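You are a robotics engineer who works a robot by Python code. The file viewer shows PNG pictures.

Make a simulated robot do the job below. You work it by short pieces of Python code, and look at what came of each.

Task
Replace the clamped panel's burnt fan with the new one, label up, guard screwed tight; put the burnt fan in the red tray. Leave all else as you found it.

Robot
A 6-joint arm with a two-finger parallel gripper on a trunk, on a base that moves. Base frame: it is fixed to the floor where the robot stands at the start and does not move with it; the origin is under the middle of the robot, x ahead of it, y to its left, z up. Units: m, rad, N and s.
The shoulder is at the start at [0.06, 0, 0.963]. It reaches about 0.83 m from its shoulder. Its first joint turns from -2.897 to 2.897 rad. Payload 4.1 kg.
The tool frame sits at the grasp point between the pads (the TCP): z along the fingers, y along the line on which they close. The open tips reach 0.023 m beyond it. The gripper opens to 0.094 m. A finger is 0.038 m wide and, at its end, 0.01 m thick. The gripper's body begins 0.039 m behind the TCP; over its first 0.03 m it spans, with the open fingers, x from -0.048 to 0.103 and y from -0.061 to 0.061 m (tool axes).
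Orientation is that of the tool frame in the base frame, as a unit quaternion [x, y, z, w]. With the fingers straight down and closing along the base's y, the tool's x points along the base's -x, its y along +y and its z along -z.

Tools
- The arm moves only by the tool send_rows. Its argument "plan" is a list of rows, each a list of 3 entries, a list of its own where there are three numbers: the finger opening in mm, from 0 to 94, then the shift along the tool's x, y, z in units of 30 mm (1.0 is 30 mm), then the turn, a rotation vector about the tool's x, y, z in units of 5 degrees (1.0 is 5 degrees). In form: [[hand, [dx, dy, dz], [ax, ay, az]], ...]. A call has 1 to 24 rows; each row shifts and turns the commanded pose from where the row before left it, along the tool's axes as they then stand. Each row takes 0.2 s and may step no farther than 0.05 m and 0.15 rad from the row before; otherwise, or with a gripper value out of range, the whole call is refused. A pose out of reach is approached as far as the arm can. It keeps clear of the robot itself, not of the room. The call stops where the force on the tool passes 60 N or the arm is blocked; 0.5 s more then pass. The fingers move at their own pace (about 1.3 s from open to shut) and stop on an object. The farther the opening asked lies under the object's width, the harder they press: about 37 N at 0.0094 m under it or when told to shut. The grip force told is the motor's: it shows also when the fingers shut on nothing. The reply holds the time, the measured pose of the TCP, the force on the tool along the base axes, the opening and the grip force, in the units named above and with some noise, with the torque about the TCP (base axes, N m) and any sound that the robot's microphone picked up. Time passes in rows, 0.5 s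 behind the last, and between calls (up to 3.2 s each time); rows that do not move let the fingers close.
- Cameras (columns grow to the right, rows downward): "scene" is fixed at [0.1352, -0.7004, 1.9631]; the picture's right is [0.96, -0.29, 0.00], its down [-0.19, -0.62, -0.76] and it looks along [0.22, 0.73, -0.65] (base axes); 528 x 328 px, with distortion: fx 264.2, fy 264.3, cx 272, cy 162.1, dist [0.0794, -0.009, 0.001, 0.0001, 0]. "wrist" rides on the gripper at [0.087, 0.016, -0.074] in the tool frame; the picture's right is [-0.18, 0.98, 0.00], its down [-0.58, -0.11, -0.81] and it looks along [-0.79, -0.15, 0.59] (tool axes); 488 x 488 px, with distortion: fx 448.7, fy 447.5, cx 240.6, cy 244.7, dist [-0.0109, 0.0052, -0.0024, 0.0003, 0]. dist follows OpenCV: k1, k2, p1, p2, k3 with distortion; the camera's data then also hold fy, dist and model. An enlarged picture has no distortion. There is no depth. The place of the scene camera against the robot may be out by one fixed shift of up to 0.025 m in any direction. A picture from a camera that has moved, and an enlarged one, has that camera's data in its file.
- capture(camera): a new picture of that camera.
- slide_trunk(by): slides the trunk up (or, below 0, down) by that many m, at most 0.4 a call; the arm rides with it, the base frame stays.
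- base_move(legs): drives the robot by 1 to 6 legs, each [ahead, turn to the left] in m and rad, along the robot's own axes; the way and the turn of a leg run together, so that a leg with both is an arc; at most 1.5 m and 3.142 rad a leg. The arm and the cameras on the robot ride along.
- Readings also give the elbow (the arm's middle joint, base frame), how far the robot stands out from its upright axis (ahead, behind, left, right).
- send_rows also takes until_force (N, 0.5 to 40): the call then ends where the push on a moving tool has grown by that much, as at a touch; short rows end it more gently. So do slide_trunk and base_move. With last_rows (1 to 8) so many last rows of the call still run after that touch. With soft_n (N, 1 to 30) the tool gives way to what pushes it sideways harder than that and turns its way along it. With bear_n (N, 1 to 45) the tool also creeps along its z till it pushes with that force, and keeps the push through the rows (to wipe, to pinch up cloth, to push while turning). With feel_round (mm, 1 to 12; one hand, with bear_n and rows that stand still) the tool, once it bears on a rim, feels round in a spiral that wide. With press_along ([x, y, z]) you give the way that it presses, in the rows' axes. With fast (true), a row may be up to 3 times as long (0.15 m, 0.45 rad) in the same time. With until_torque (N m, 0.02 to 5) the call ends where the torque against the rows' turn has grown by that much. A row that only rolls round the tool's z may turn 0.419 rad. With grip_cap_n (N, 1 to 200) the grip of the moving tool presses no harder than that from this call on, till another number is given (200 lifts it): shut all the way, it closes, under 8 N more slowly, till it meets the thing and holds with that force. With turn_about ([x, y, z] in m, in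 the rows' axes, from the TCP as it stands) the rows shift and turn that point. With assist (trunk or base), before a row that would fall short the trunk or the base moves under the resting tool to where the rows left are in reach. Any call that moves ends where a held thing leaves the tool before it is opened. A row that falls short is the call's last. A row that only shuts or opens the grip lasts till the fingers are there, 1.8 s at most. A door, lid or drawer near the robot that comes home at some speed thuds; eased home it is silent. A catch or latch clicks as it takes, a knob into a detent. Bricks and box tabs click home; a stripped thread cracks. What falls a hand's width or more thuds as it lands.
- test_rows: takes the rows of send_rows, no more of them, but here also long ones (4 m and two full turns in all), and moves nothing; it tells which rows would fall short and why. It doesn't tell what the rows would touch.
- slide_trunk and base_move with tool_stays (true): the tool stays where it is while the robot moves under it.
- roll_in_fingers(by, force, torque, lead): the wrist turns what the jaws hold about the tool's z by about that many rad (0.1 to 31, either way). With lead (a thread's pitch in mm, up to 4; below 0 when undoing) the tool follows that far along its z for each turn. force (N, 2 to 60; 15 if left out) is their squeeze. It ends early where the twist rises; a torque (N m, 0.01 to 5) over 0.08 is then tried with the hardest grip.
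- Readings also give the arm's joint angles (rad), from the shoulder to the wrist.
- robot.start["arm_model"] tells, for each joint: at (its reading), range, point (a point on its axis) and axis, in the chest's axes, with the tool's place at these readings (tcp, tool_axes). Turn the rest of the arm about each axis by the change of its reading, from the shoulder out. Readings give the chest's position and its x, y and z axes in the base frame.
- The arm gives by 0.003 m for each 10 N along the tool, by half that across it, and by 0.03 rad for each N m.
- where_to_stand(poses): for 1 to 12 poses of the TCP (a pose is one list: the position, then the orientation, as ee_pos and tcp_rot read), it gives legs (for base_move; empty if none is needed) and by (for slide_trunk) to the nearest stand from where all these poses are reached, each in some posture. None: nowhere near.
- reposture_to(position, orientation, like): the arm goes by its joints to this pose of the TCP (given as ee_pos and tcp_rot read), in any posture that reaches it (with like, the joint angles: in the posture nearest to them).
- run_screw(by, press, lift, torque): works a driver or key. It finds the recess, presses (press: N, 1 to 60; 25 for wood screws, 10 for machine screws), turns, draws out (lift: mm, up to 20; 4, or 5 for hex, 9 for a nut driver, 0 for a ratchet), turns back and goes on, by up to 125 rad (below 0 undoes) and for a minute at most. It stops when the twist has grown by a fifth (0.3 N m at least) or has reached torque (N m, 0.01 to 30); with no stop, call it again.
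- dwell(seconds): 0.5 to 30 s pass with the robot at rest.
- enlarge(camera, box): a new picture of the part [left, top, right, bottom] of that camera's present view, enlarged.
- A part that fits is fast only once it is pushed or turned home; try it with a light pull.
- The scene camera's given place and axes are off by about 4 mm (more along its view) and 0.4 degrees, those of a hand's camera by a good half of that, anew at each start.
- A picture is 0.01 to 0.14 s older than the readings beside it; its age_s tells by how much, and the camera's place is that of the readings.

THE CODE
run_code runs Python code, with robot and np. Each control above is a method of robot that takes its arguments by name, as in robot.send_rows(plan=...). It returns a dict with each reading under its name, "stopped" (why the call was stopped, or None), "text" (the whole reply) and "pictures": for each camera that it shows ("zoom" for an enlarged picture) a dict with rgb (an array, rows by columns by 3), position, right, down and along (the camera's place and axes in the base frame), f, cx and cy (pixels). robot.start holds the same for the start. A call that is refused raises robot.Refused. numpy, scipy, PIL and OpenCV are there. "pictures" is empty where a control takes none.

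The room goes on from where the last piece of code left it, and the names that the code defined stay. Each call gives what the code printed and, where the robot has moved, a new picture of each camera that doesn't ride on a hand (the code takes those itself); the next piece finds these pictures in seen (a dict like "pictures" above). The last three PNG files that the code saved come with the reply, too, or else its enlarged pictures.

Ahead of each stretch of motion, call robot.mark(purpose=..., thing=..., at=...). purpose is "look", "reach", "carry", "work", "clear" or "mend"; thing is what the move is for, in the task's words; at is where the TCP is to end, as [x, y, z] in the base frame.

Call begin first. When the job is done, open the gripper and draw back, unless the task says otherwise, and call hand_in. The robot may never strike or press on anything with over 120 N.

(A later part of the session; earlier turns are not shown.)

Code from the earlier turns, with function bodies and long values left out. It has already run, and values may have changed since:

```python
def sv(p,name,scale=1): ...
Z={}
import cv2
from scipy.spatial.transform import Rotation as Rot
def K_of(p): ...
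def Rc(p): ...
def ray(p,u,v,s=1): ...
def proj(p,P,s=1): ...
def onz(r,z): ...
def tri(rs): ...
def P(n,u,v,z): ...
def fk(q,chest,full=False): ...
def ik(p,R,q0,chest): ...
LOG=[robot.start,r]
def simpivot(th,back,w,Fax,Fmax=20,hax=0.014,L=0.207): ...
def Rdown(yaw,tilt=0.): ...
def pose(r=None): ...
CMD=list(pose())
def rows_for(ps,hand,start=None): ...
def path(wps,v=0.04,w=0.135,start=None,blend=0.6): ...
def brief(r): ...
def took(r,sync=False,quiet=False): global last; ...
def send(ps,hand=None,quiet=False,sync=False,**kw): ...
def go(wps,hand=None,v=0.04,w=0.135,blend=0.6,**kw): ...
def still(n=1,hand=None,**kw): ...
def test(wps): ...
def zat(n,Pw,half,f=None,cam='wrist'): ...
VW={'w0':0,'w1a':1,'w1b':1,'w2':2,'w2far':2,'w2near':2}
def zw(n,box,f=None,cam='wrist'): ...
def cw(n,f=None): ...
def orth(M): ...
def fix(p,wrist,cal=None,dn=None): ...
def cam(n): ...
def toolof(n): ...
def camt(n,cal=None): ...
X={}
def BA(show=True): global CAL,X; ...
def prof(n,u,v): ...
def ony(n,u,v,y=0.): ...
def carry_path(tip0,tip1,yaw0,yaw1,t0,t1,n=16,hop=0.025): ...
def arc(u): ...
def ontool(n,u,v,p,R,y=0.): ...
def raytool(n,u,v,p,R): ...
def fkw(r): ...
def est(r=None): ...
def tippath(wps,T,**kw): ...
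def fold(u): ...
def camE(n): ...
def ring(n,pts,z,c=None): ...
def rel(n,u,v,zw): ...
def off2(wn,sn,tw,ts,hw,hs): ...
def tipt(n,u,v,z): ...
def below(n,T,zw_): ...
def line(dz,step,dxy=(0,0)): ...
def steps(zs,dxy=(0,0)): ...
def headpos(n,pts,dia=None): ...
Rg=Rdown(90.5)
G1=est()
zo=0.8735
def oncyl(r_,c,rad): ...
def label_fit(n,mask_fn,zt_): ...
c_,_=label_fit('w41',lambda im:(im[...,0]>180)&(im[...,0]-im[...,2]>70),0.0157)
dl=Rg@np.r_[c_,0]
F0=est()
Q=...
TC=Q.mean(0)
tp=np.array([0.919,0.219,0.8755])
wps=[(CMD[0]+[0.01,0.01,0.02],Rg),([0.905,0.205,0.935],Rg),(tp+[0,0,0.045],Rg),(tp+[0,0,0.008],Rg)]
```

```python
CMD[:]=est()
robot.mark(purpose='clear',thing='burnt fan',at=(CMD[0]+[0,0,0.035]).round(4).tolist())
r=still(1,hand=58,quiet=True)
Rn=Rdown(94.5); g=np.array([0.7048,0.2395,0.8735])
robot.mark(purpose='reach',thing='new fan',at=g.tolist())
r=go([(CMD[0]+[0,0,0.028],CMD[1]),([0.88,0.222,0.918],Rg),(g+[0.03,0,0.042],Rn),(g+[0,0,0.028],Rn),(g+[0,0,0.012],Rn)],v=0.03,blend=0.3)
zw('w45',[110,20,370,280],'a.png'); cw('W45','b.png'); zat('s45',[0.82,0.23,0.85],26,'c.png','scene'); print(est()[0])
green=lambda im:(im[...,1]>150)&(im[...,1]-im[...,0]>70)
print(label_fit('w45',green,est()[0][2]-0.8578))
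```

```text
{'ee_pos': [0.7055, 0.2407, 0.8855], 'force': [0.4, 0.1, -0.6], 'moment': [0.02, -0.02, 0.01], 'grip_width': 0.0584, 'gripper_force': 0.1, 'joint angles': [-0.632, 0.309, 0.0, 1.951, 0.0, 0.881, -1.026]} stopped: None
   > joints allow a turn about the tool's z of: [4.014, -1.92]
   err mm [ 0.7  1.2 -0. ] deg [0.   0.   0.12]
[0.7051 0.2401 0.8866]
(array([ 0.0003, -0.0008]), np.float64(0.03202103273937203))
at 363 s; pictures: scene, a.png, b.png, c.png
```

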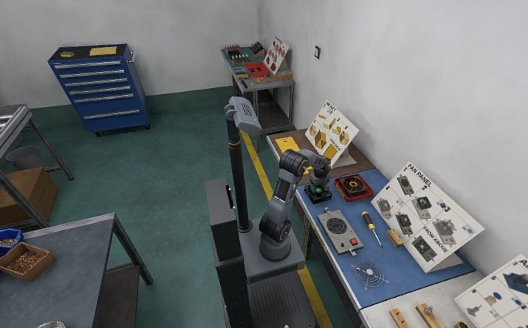

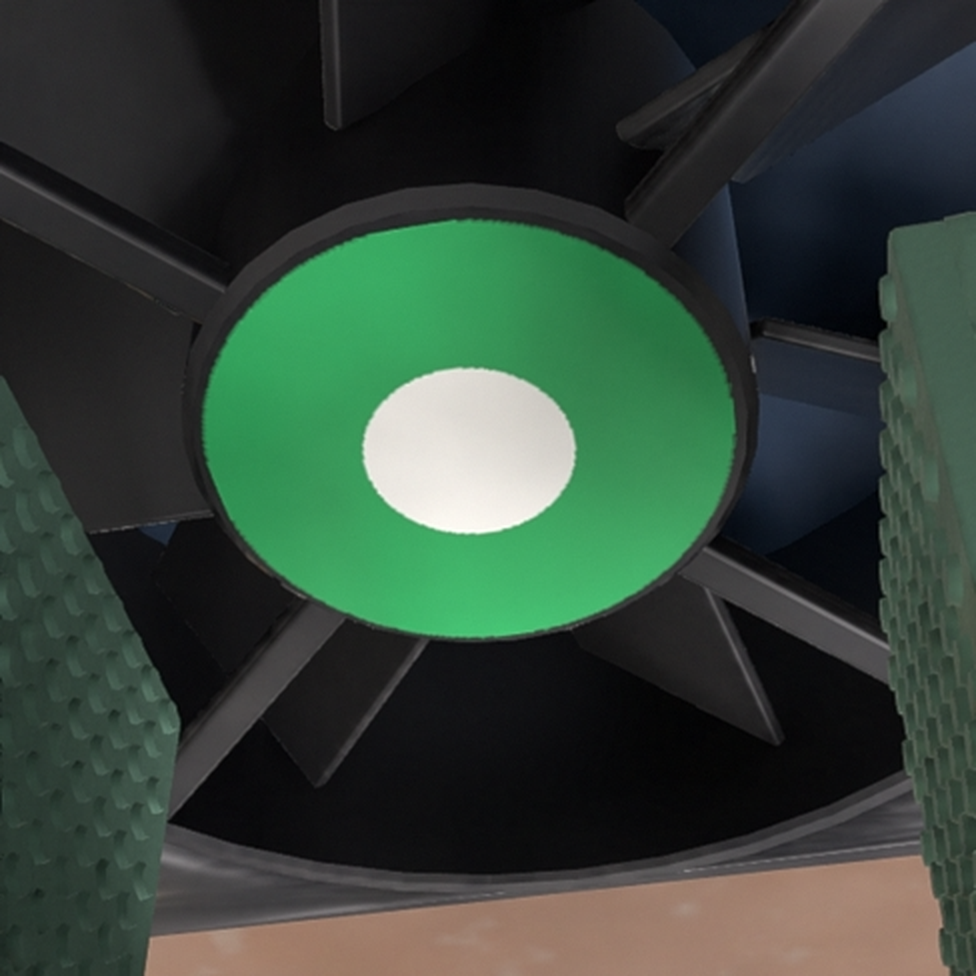

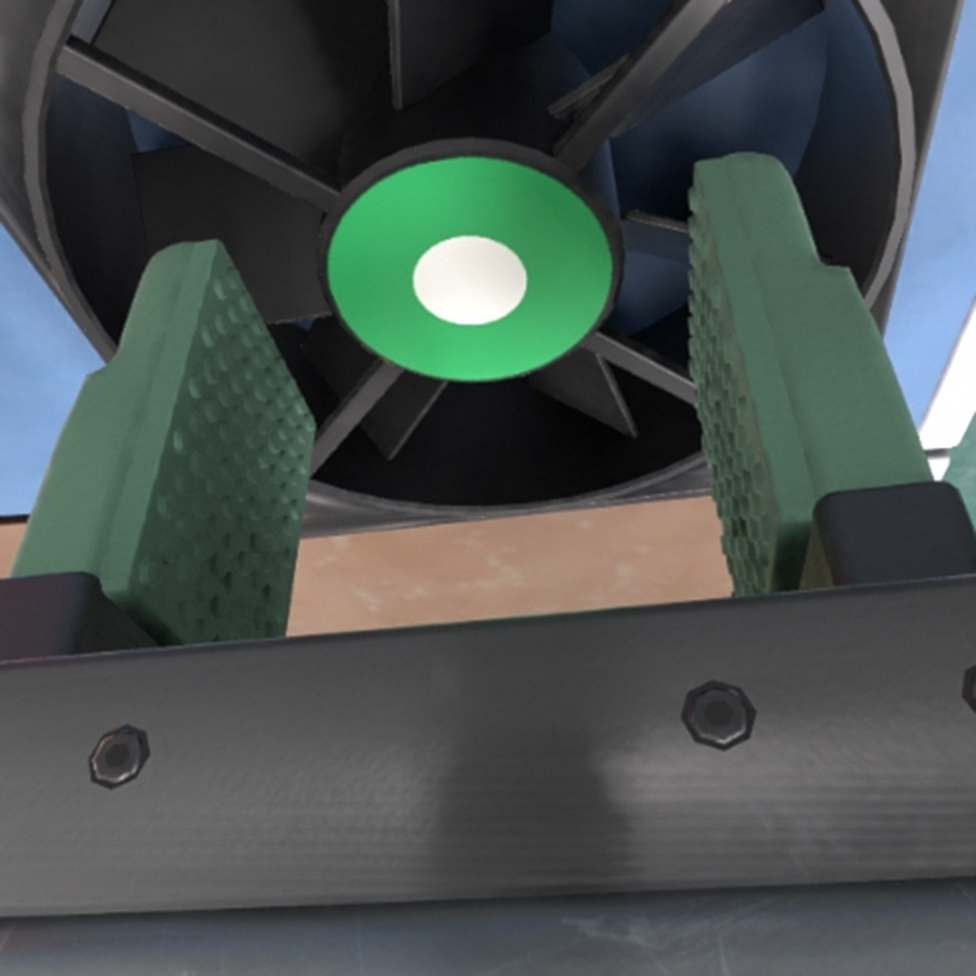

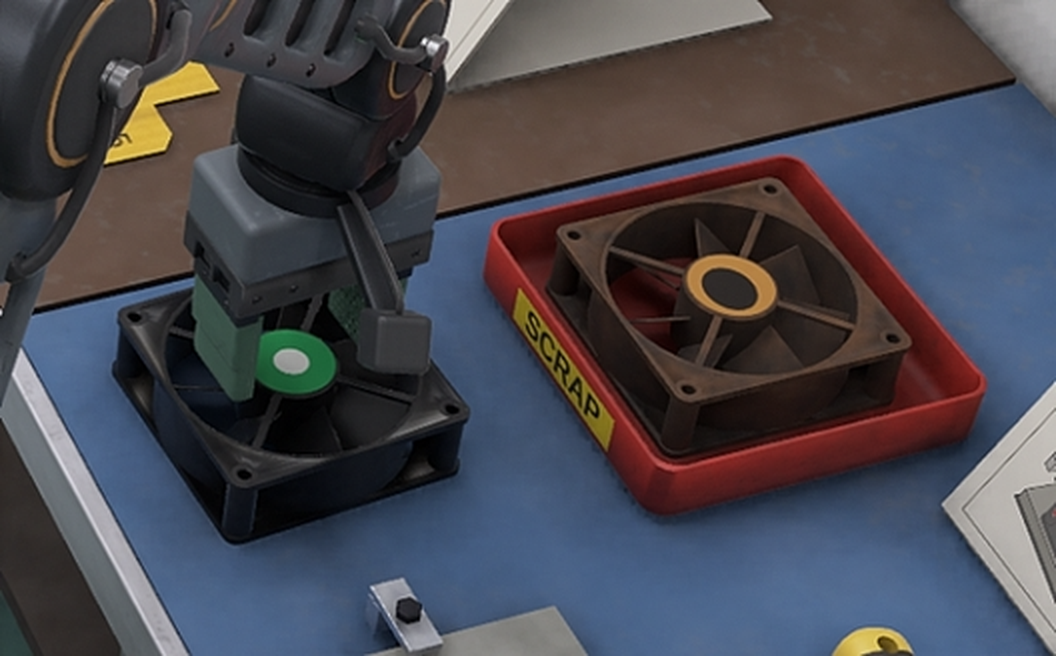

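```python
green=lambda im:(im[...,1]-im[...,0]>38)&(im[...,1]>1.7*im[...,0])
c_,dia=label_fit('w45',green,est()[0][2]-0.8578); print(c_,dia)
print(ring('w41',[(196,560),(470,359),(756,560),(480,762)],0.0157,camt('w41')),ring('w45',[(204,430),(470,220),(735,425),(470,637)],est()[0][2]-0.8578,camt('w45')))
c_=ring('w45',[(204,430),(470,220),(735,425),(470,637)],est()[0][2]-0.8578,camt('w45'))[0]
dl=Rn@np.r_[c_,0]*0.8
r=send(steps([-0.003]*4+[-0.0005],dl[:2]),until_force=4)
zw('w46',[110,20,370,280],'b.png'); c_,dia=label_fit('w46',green,est()[0][2]-0.8578); print(c_,dia,est()[0])
if abs(c_[0])<0.0015:
    r=still(1,hand=0,quiet=True); r=still(2,hand=0)
cw('W47','a.png')
```

```text
[ 0.0008 -0.0008] 0.040416634288042604
(array([-0.0004, -0.0004]), np.float64(0.04025151798102464)) (array([ 0.0008, -0.0007]), np.float64(0.04041188441739944))
{'ee_pos': [0.7058, 0.2396, 0.8715], 'force': [0.2, 0.0, 0.4], 'moment': [0.0, -0.02, 0.0], 'grip_width': 0.0584, 'gripper_force': 0.0, 'joint angles': [-0.628, 0.335, 0.0, 1.963, 0.0, 0.843, -1.03]} stopped: None
   > joints allow a turn about the tool's z of: [4.014, -1.92]
   err mm [ 0.4  0.7 -1.5] deg [0.   0.   0.12]
[-0.0002 -0.0001] 0.04031937692379537 [0.7061 0.2389 0.8725]
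{'ee_pos': [0.7055, 0.2394, 0.8714], 'force': [-1.4, -1.8, 0.8], 'moment': [-0.03, -0.28, -0.15], 'grip_width': 0.0432, 'gripper_force': 36.3, 'joint angles': [-0.628, 0.333, 0.0, 1.965, 0.0, 0.841, -1.03]} stopped: None
   > mean force: [-0.23, -0.28, 0.55]
   > joints allow a turn about the tool's z of: [4.014, -1.92]
   err mm [ 0.1  0.5 -1.6] deg [0.   0.   0.12]
at 366 s; pictures: scene, b.png, a.png
```

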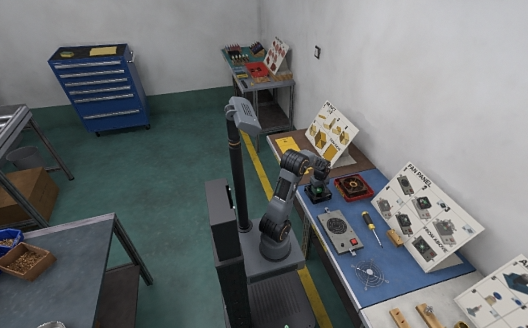

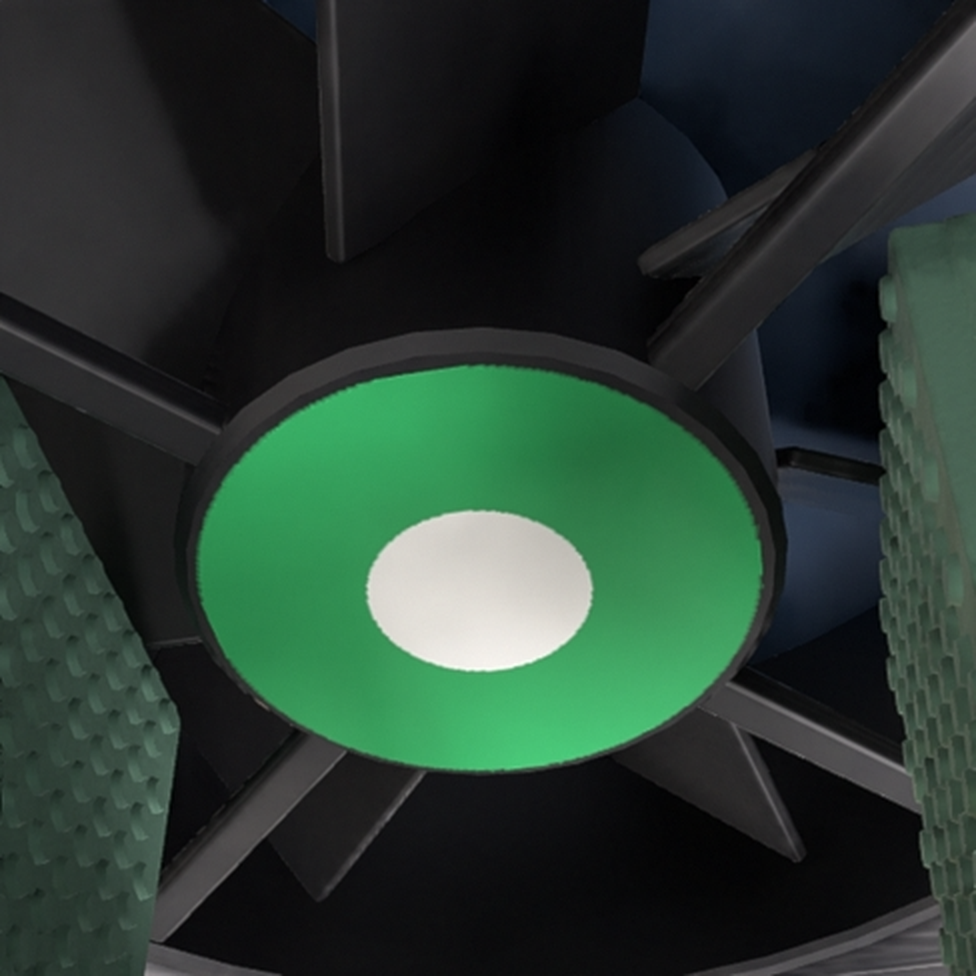

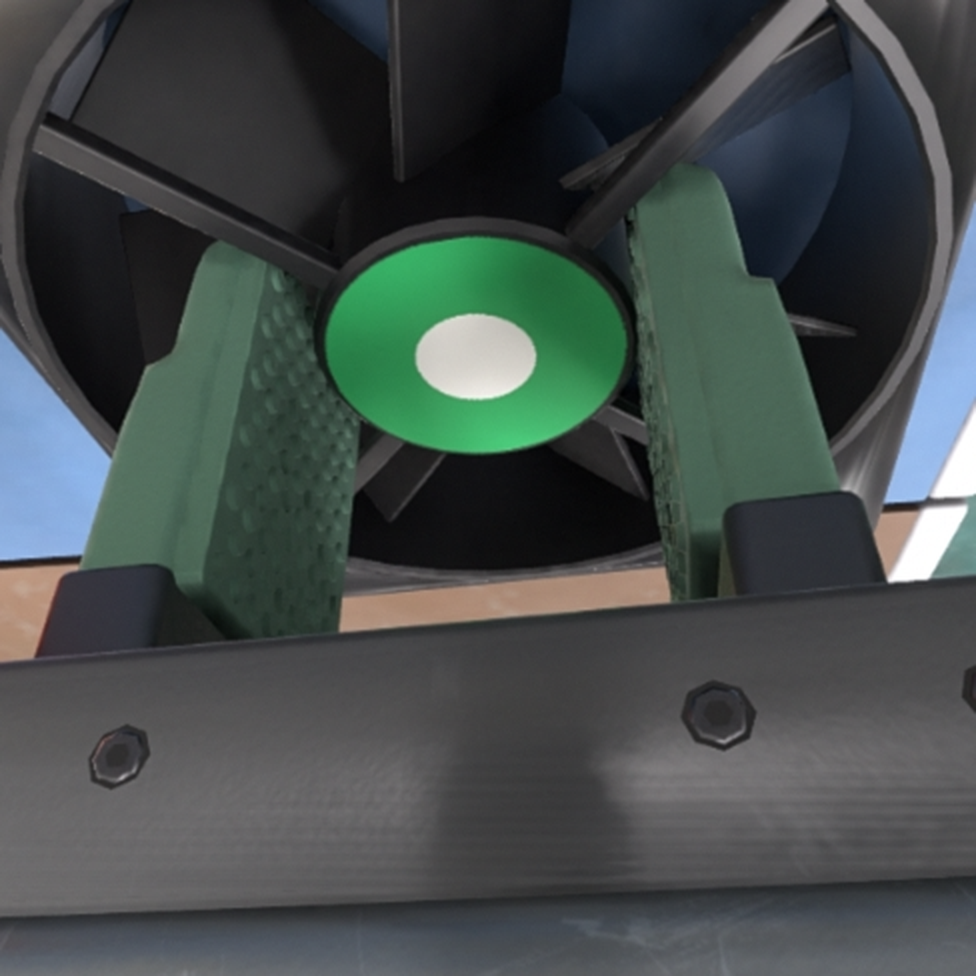

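```python
e=est()[0]-CMD[0]
seat=F0[0]+[0,0,-0.001]
robot.mark(purpose='carry',thing='new fan',at=seat.round(4).tolist())
h=seat-[0.0005,0,0]+[0,0,0.011]
r=go([(CMD[0]+[0,0,0.02],Rn),([0.704,0.205,0.92],Rn),(h+[0,0.02,0.022],Rg),(h+[0,0,0.012],Rg),(h,Rg)],v=0.028,blend=0.3)
cw('W48','a.png'); zat('s48',X['knob']-[0,0,0.02],17,'b.png','scene')
p,R=est(); print((p-seat)*1000,np.degrees(Rot.from_matrix(R@F0[1].T).as_rotvec()))
zat('s48a',[0.6465,-0.053,0.85],5,'c.png','scene')
H0=np.array([onz(ray(cam('s42'),*q,2),zo) for q in [(243.5,225),(429.5,542.5),(800,437.5)]]); print(H0)
print([onz(ray(cam('s44p'),*q,2),0.8355) for q in [(191.5,212),(413,594),(853.5,467),(613,96)]])
print(proj(cam('s48'),H0+[0,0,p[2]-seat[2]],2))
```

```text
{'ee_pos': [0.7001, 0.0007, 0.8985], 'force': [-0.5, -0.7, -2.6], 'moment': [-0.01, 0.01, -0.03], 'grip_width': 0.0432, 'gripper_force': 37.4, 'joint angles': [-0.014, 0.056, 0.0, 2.241, 0.002, 0.85, -1.571]} stopped: None
   > joints allow a turn about the tool's z of: [4.538, -1.396]
   err mm [ 0.6  0.8 -0.9] deg [ 0.16  0.32 -0.18]
[-0.7643  1.4538 10.9837] [-0.0009  0.2875 -0.2835]
[[ 0.6452  0.0524  0.8735]
 [ 0.6462 -0.0531  0.8735]
 [ 0.7513 -0.0522  0.8735]]
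[array([0.6458, 0.052 , 0.8355]), array([ 0.6472, -0.0529,  0.8355]), array([ 0.752 , -0.0519,  0.8355]), array([0.7511, 0.0535, 0.8355])]
[[248.4217 198.4122]
 [435.7393 516.0445]
 [808.1185 410.9664]]
at 369 s; pictures: scene, a.png, b.png, c.png
```

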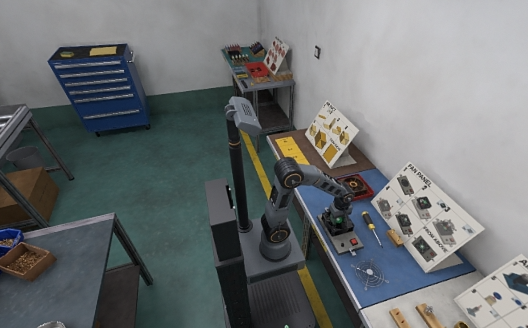

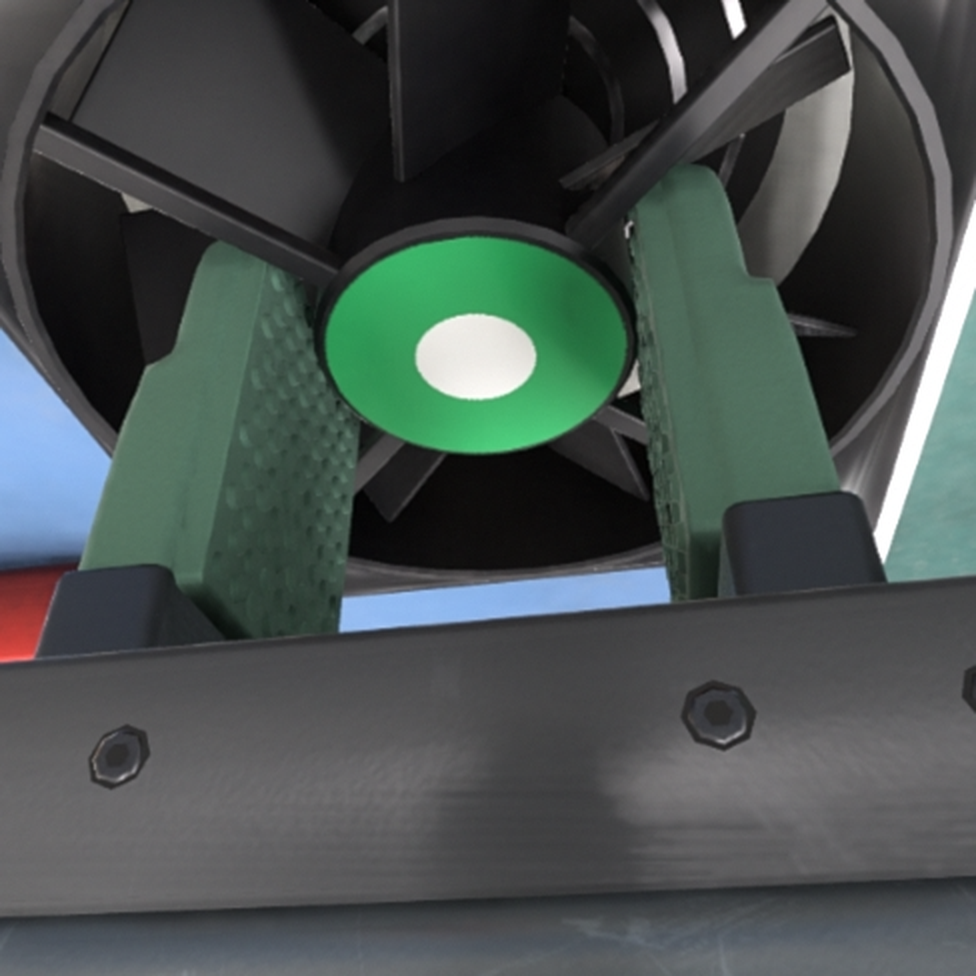

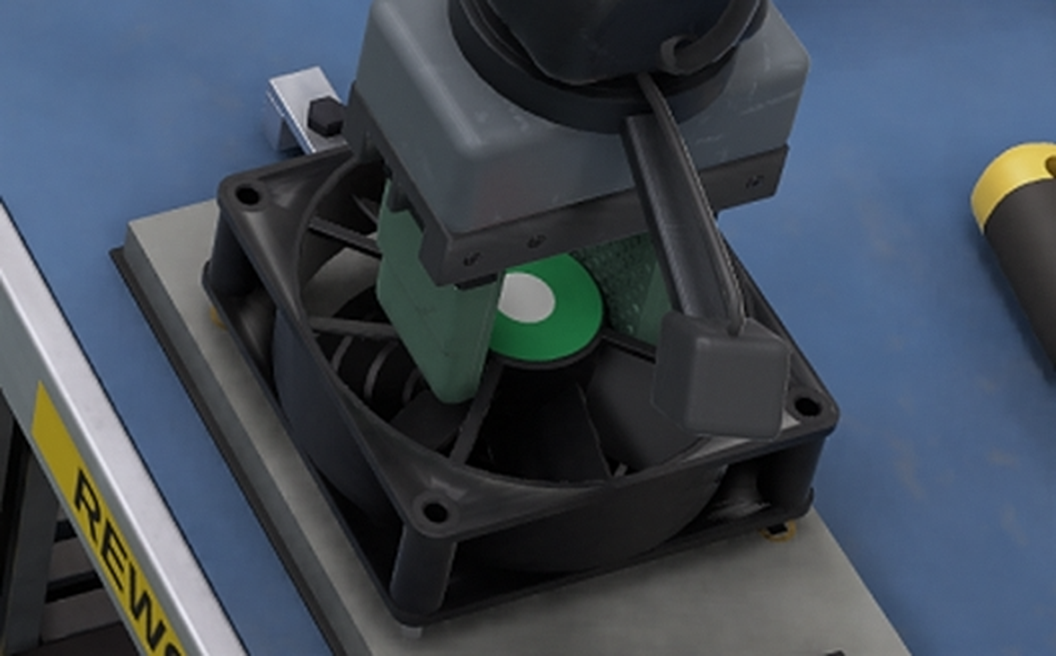

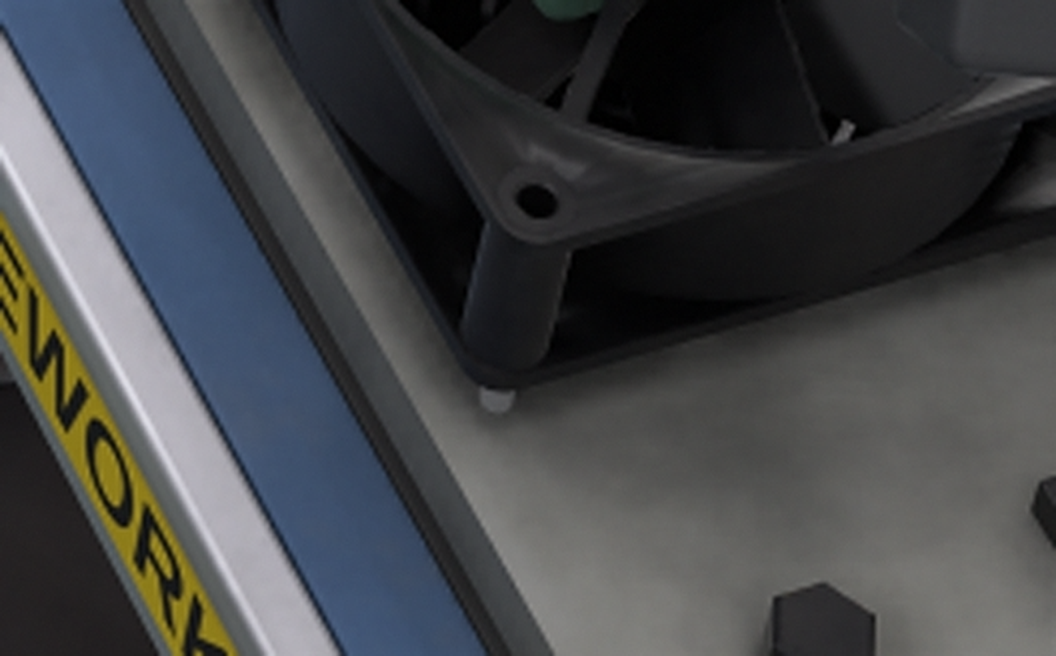

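```python
H1=np.array([onz(ray(cam('s48'),*q,2),zo+0.011) for q in [(247,194),(435,512),(807,406)]]); print((H1-H0)*1000)
r=send(steps([-0.0003,-0.001]+[-0.0012]*11,(0.0001,-0.0011)),until_force=9)
cw('W49','a.png'); zat('s49',X['knob']-[0,0,0.02],17,'b.png','scene')
p,R=est(); print((p-seat)*1000,np.degrees(Rot.from_matrix(R@F0[1].T).as_rotvec()))
```

```text
[[ 0.2767  1.4514 11.    ]
 [ 0.3732  1.1362 11.    ]
 [ 0.5115  1.4408 11.    ]]
{'ee_pos': [0.6998, -0.0009, 0.8885], 'force': [1.2, 3.1, -2.5], 'moment': [0.09, -0.05, 0.02], 'grip_width': 0.0432, 'gripper_force': 37.3, 'joint angles': [-0.005, 0.077, 0.0, 2.257, 0.005, 0.808, -1.587]} stopped: stopped in row 13: the force on the tool changed by as much as was asked; the commanded pose now lies on the row's line, as far along as the tool got
   > joints allow a turn about the tool's z of: [4.538, -1.396]
   > stopped in row 13: the force on the tool changed by as much as was asked; the commanded pose now lies on the row's line, as far along as the tool got
   err mm [0.2 0.3 3.6] deg [ 0.16  0.   -0.01]
[-0.8172 -1.1298 -0.2908] [ 0.1233 -0.0004 -0.0045]
at 373 s; pictures: scene, a.png, b.png
```

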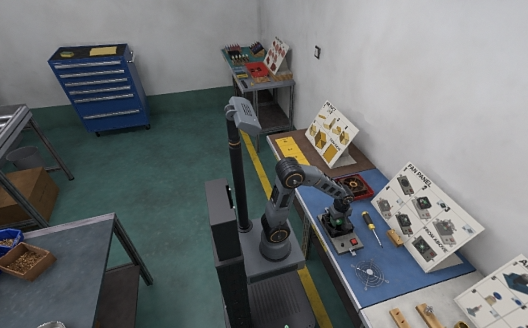

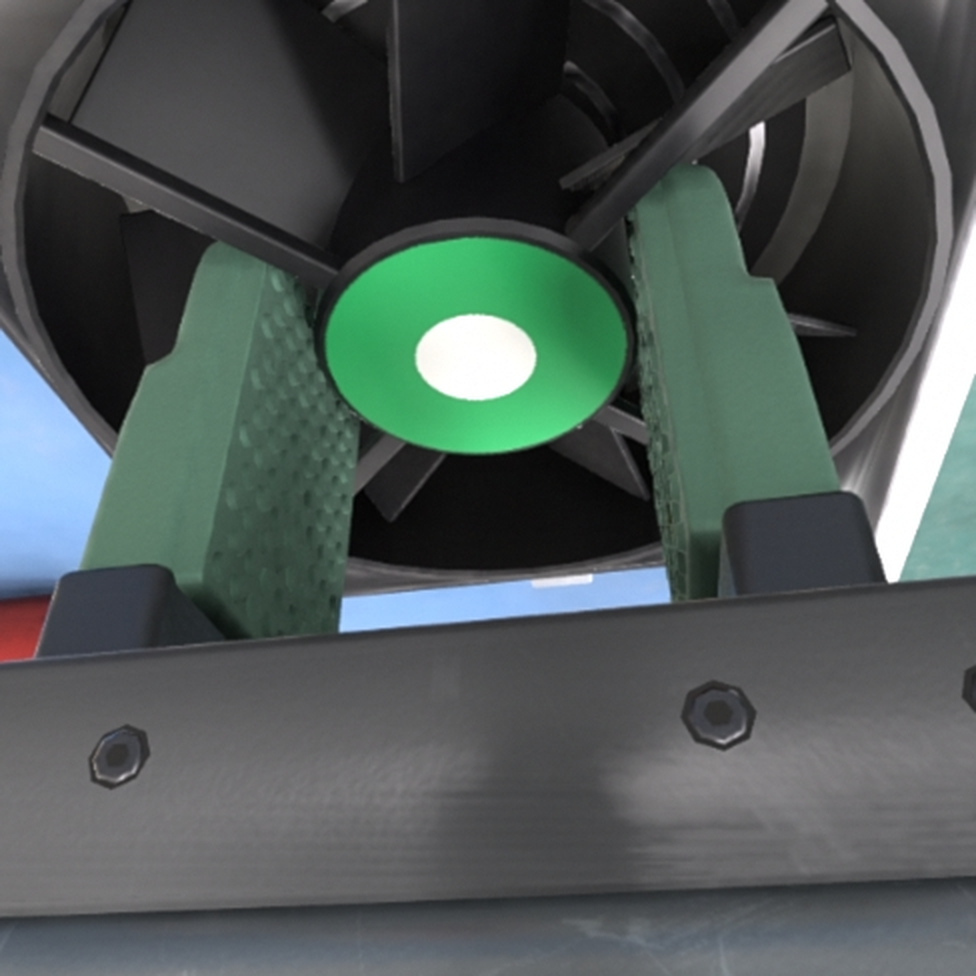

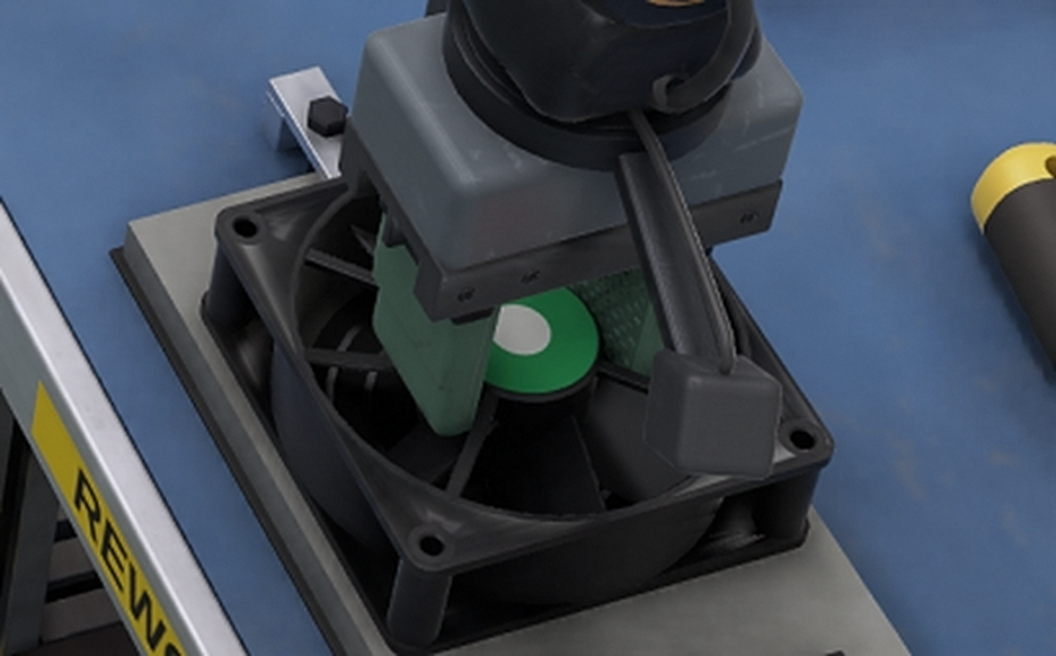

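```python
CMD[:]=est()
r=go([(CMD[0]+[0,0.0008,0],CMD[1])])
zat('s50',X['knob']-[0,0,0.02],17,'b.png','scene')
p,R=est(); print((p-seat)*1000,np.degrees(Rot.from_matrix(R@F0[1].T).as_rotvec()))
def dark_c(n,u,v,rad=8):
    im=np.asarray(Z[n]['rgb']).astype(float).mean(2); u=(u-.5)/2; v=(v-.5)/2
    for _ in range(4):
        yy,xx=np.mgrid[:im.shape[0],:im.shape[1]]; rr=np.hypot(xx-u,yy-v); m=rr<rad
        lo=np.median(im[rr<rad*0.35]); hi=np.median(im[(rr>rad*0.85)&(rr<rad*1.1)])
        w=np.clip((hi-(hi-lo)*0.25-im)/((hi-lo)*0.5),0,1)*m; u=(w*xx).sum()/w.sum(); v=(w*yy).sum()/w.sum()
    return 2*u+.5,2*v+.5
def holes(n): return np.array([onz(ray(cam(n),*dark_c(n,*q),2),zo) for q in [(243.5,225),(429.5,542.5),(800,437.5)]])
H0=holes('s42'); print(((holes('s49')-H0)*1000).round(2),((holes('s50')-H0)*1000).round(2))
```

```text
{'ee_pos': [0.6998, -0.0009, 0.8885], 'force': [0.3, 4.1, -1.3], 'moment': [0.08, -0.01, 0.0], 'grip_width': 0.0432, 'gripper_force': 36.8, 'joint angles': [-0.005, 0.077, 0.0, 2.257, 0.005, 0.808, -1.587]} stopped: None
   > joints allow a turn about the tool's z of: [4.538, -1.396]
   err mm [ 0.6 -0.4  0.4] deg [-0.04 -0.03 -0.17]
[-0.7726 -1.0998 -0.2787] [ 0.1231 -0.0002 -0.0045]
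[[-0.18 -0.72  0.  ]
 [ 0.18 -0.92  0.  ]
 [ 0.18 -0.56  0.  ]] [[-0.13 -0.73  0.  ]
 [ 0.18 -0.92  0.  ]
 [ 0.21 -0.55  0.  ]]
at 373 s; pictures: scene, b.png
```

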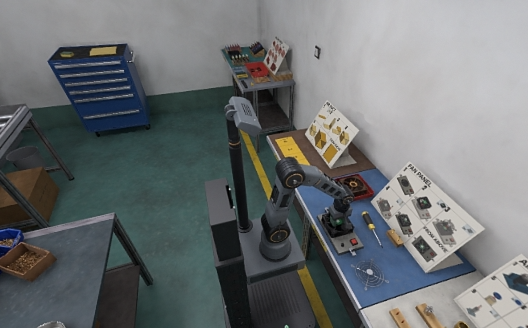

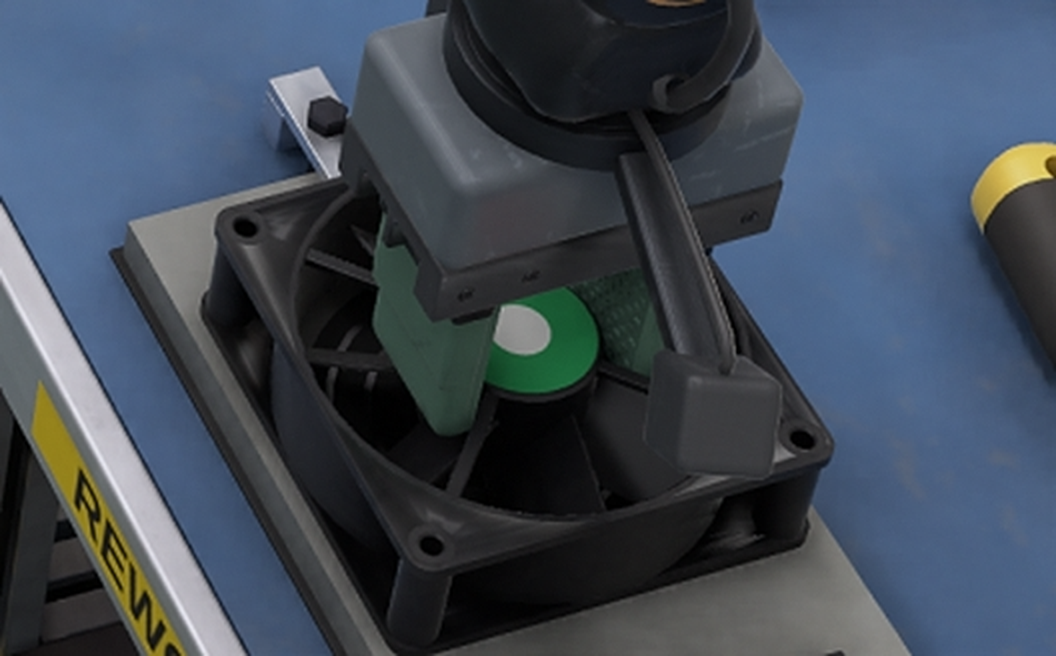

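```python
r=go([(CMD[0]+[0,0.0004,0],CMD[1])])
zat('s51',X['knob']-[0,0,0.02],17,None,'scene')
p,R=est(); print((p-seat)*1000,((holes('s51')-H0)*1000).round(2))
```

```text
{'ee_pos': [0.6998, -0.0009, 0.8885], 'force': [0.6, 3.2, -1.2], 'moment': [0.1, 0.0, 0.06], 'grip_width': 0.0432, 'gripper_force': 36.7, 'joint angles': [-0.005, 0.077, 0.0, 2.257, 0.005, 0.808, -1.587]} stopped: None
   > joints allow a turn about the tool's z of: [4.538, -1.396]
   err mm [ 0.6 -0.8  0.4] deg [-0.04 -0.03 -0.17]
[-0.757  -1.0945 -0.3152] [[-0.13 -0.73  0.  ]
 [ 0.17 -0.93  0.  ]
 [ 0.2  -0.55  0.  ]]
at 373 s; pictures: scene, 284_zoom.png
```

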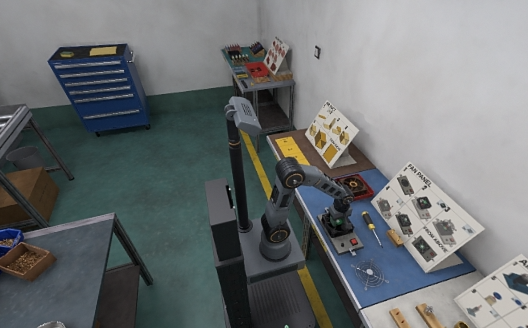

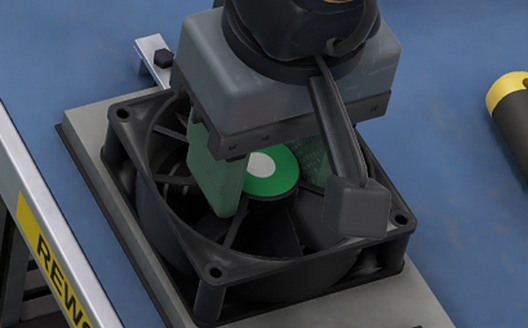

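```python
print([round(x['clock'],2) for x in LOG[-4:]])
CMD[:]=est()
r=go([(CMD[0]+[0,0.00115,0],CMD[1])])
zat('s51',X['knob']-[0,0,0.02],17,'a.png','scene')
p,R=est(); print(r['clock'],(p-seat)*1000,((holes('s51')-H0)*1000).round(2))
```

```text
[369.3, 372.6, 372.9, 373.2]
{'ee_pos': [0.6997, -0.0006, 0.8888], 'force': [-0.7, -0.2, -3.8], 'moment': [0.01, -0.03, 0.01], 'grip_width': 0.0432, 'gripper_force': 36.7, 'joint angles': [-0.01, 0.077, 0.0, 2.255, 0.0, 0.81, -1.576]} stopped: None
   > joints allow a turn about the tool's z of: [4.538, -1.396]
   err mm [ 0.4 -0.5  0.7] deg [-0.28 -0.11 -0.17]
373.7 [-0.351  -0.1023  0.2094] [[-0.08 -0.24  0.  ]
 [ 0.34 -0.39  0.  ]
 [ 0.4   0.07  0.  ]]
at 374 s; pictures: scene, a.png
```

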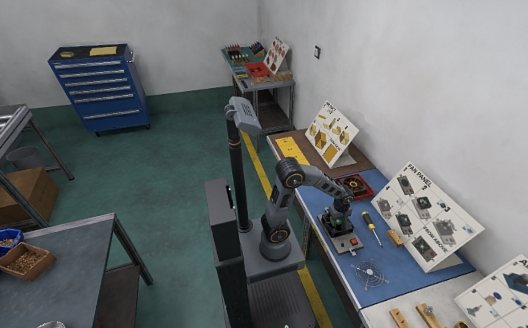

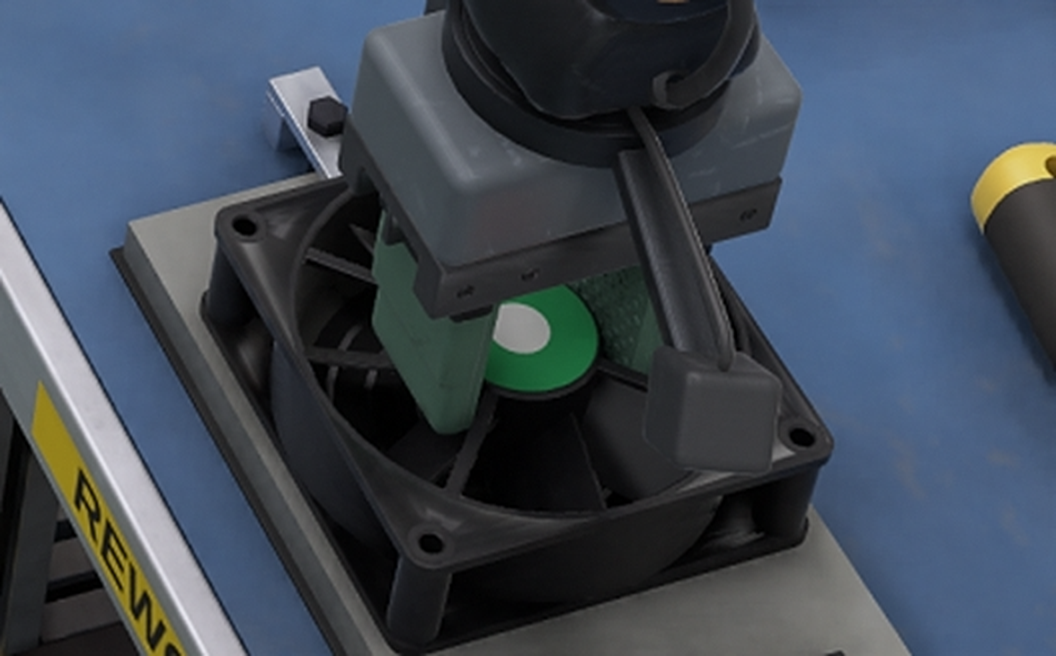

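```python
CMD[:]=est()
robot.mark(purpose='clear',thing='new fan',at=(CMD[0]+[0,0,0.035]).round(4).tolist())
r=still(1,hand=56,quiet=True)
zat('s52',X['knob']-[0,0,0.02],17,None,'scene'); print(((holes('s52')-H0)*1000).round(2))
g=G1[0].copy()
robot.mark(purpose='reach',thing='guard',at=g.round(4).tolist())
ps=path([(CMD[0]+[0,0,0.028],Rg),([0.702,-0.04,0.93],Rg),(g+[0,0.03,0.06],Rg),(g+[0,0,0.035],Rg),(g+[0,0,0.006],Rg)],v=0.035,blend=0.3)
r=send(ps,[56]*3+[40]*(len(ps)-3))
cw('W53','a.png'); p,R=est(); print((p-G1[0])*1000,proj(camt('W53'),[[0,0,p[2]-0.8355]],2))
```

```text
[[ 0.11  0.09  0.  ]
 [ 0.52 -0.05  0.  ]
 [ 0.55  0.35  0.  ]]
{'ee_pos': [0.7209, -0.2563, 0.8571], 'force': [0.5, -0.2, -0.4], 'moment': [0.0, 0.03, -0.01], 'grip_width': 0.0402, 'gripper_force': 0.0, 'joint angles': [0.625, 0.417, 0.0, 1.895, 0.002, 0.831, -2.213]} stopped: None
   > joints allow a turn about the tool's z of: [5.236, -0.698]
   err mm [-0.4 -0.7 -0.7] deg [ 0.08 -0.08 -0.01]
[-1.3825 -0.7551  4.6107] [[476.4267 324.5743]]
at 377 s; pictures: scene, a.png
```

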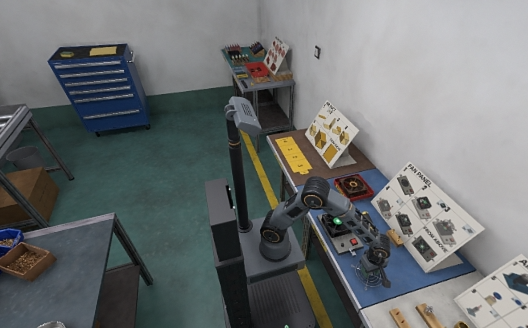

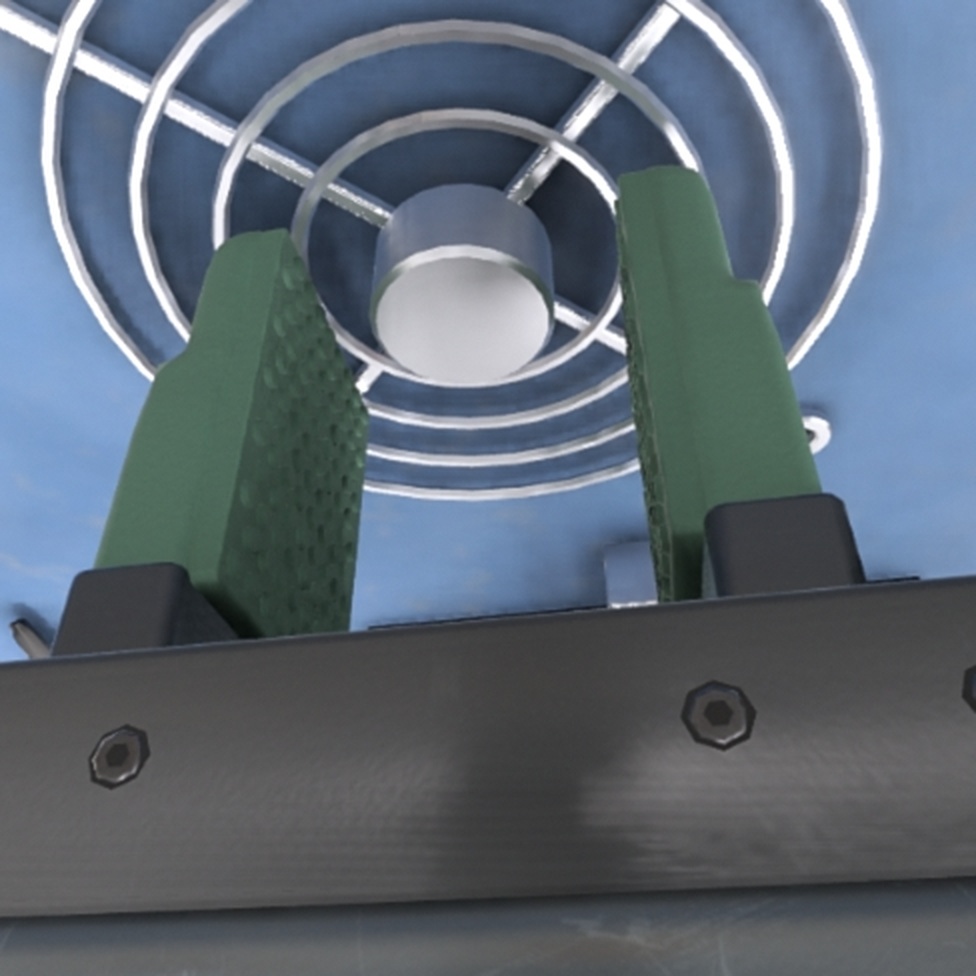

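```python
r=go([(CMD[0]+[0.0014,0.0003,-0.0046],Rg)],v=0.003)
r=still(1,hand=0,grip_cap_n=30); G2=est()
HN=holes('s52'); cen=(HN[0]+HN[2])/2; print(HN,cen)
gs=np.array([0.6996,0.0003,G2[0][2]+0.054])
robot.mark(purpose='carry',thing='guard',at=gs.round(4).tolist())
CMD[:]=est()
if 0.02<r['grip_width']<0.03:
    r=go([(CMD[0]+[0,0,0.04],Rg),([0.718,-0.225,0.925],Rg),(gs+[0,-0.025,0.024],Rg),(gs+[0,0,0.014],Rg),(gs+[0,0,0.004],Rg)],v=0.03,blend=0.3)
    cw('W54','a.png'); zat('s54',X['knob']-[0,0,0.02],17,'b.png','scene'); zat('w54',np.r_[HN[0][:2],0.876],30,'c.png'); print(est()[0]-gs)
```

```text
{'ee_pos': [0.7212, -0.2552, 0.852], 'force': [-0.3, 0.0, -0.3], 'moment': [0.06, 0.0, 0.01], 'grip_width': 0.0402, 'gripper_force': 0.0, 'joint angles': [0.62, 0.426, 0.0, 1.895, 0.002, 0.822, -2.208]} stopped: None
   > joints allow a turn about the tool's z of: [5.236, -0.698]
   err mm [-1.5  0.1 -1.2] deg [ 0.08 -0.08 -0.01]
{'ee_pos': [0.7212, -0.2552, 0.8519], 'force': [-1.0, -0.2, 0.9], 'moment': [-0.01, -0.05, 0.03], 'grip_width': 0.0247, 'gripper_force': 29.1, 'joint angles': [0.62, 0.426, 0.0, 1.894, 0.002, 0.822, -2.208]} stopped: None
   > mean force: [-0.23, 0.19, -0.26]
   > joints allow a turn about the tool's z of: [5.236, -0.698]
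   err mm [-1.5  0.1 -1.3] deg [ 0.08 -0.08 -0.01]
[[ 0.6455  0.0524  0.8735]
 [ 0.6465 -0.0531  0.8735]
 [ 0.7519 -0.0519  0.8735]] [0.6987 0.0002 0.8735]
{'ee_pos': [0.7026, 0.0011, 0.9096], 'force': [-0.1, 0.8, 0.1], 'moment': [0.03, -0.01, 0.0], 'grip_width': 0.0247, 'gripper_force': 28.8, 'joint angles': [-0.014, 0.042, 0.0, 2.22, 0.002, 0.88, -1.574]} stopped: None
   > joints allow a turn about the tool's z of: [4.538, -1.396]
   err mm [ 3.   0.8 -1.1] deg [ 0.08 -0.08 -0.01]
[0.003  0.0011 0.0031]
at 382 s; pictures: scene, a.png, b.png, c.png
```

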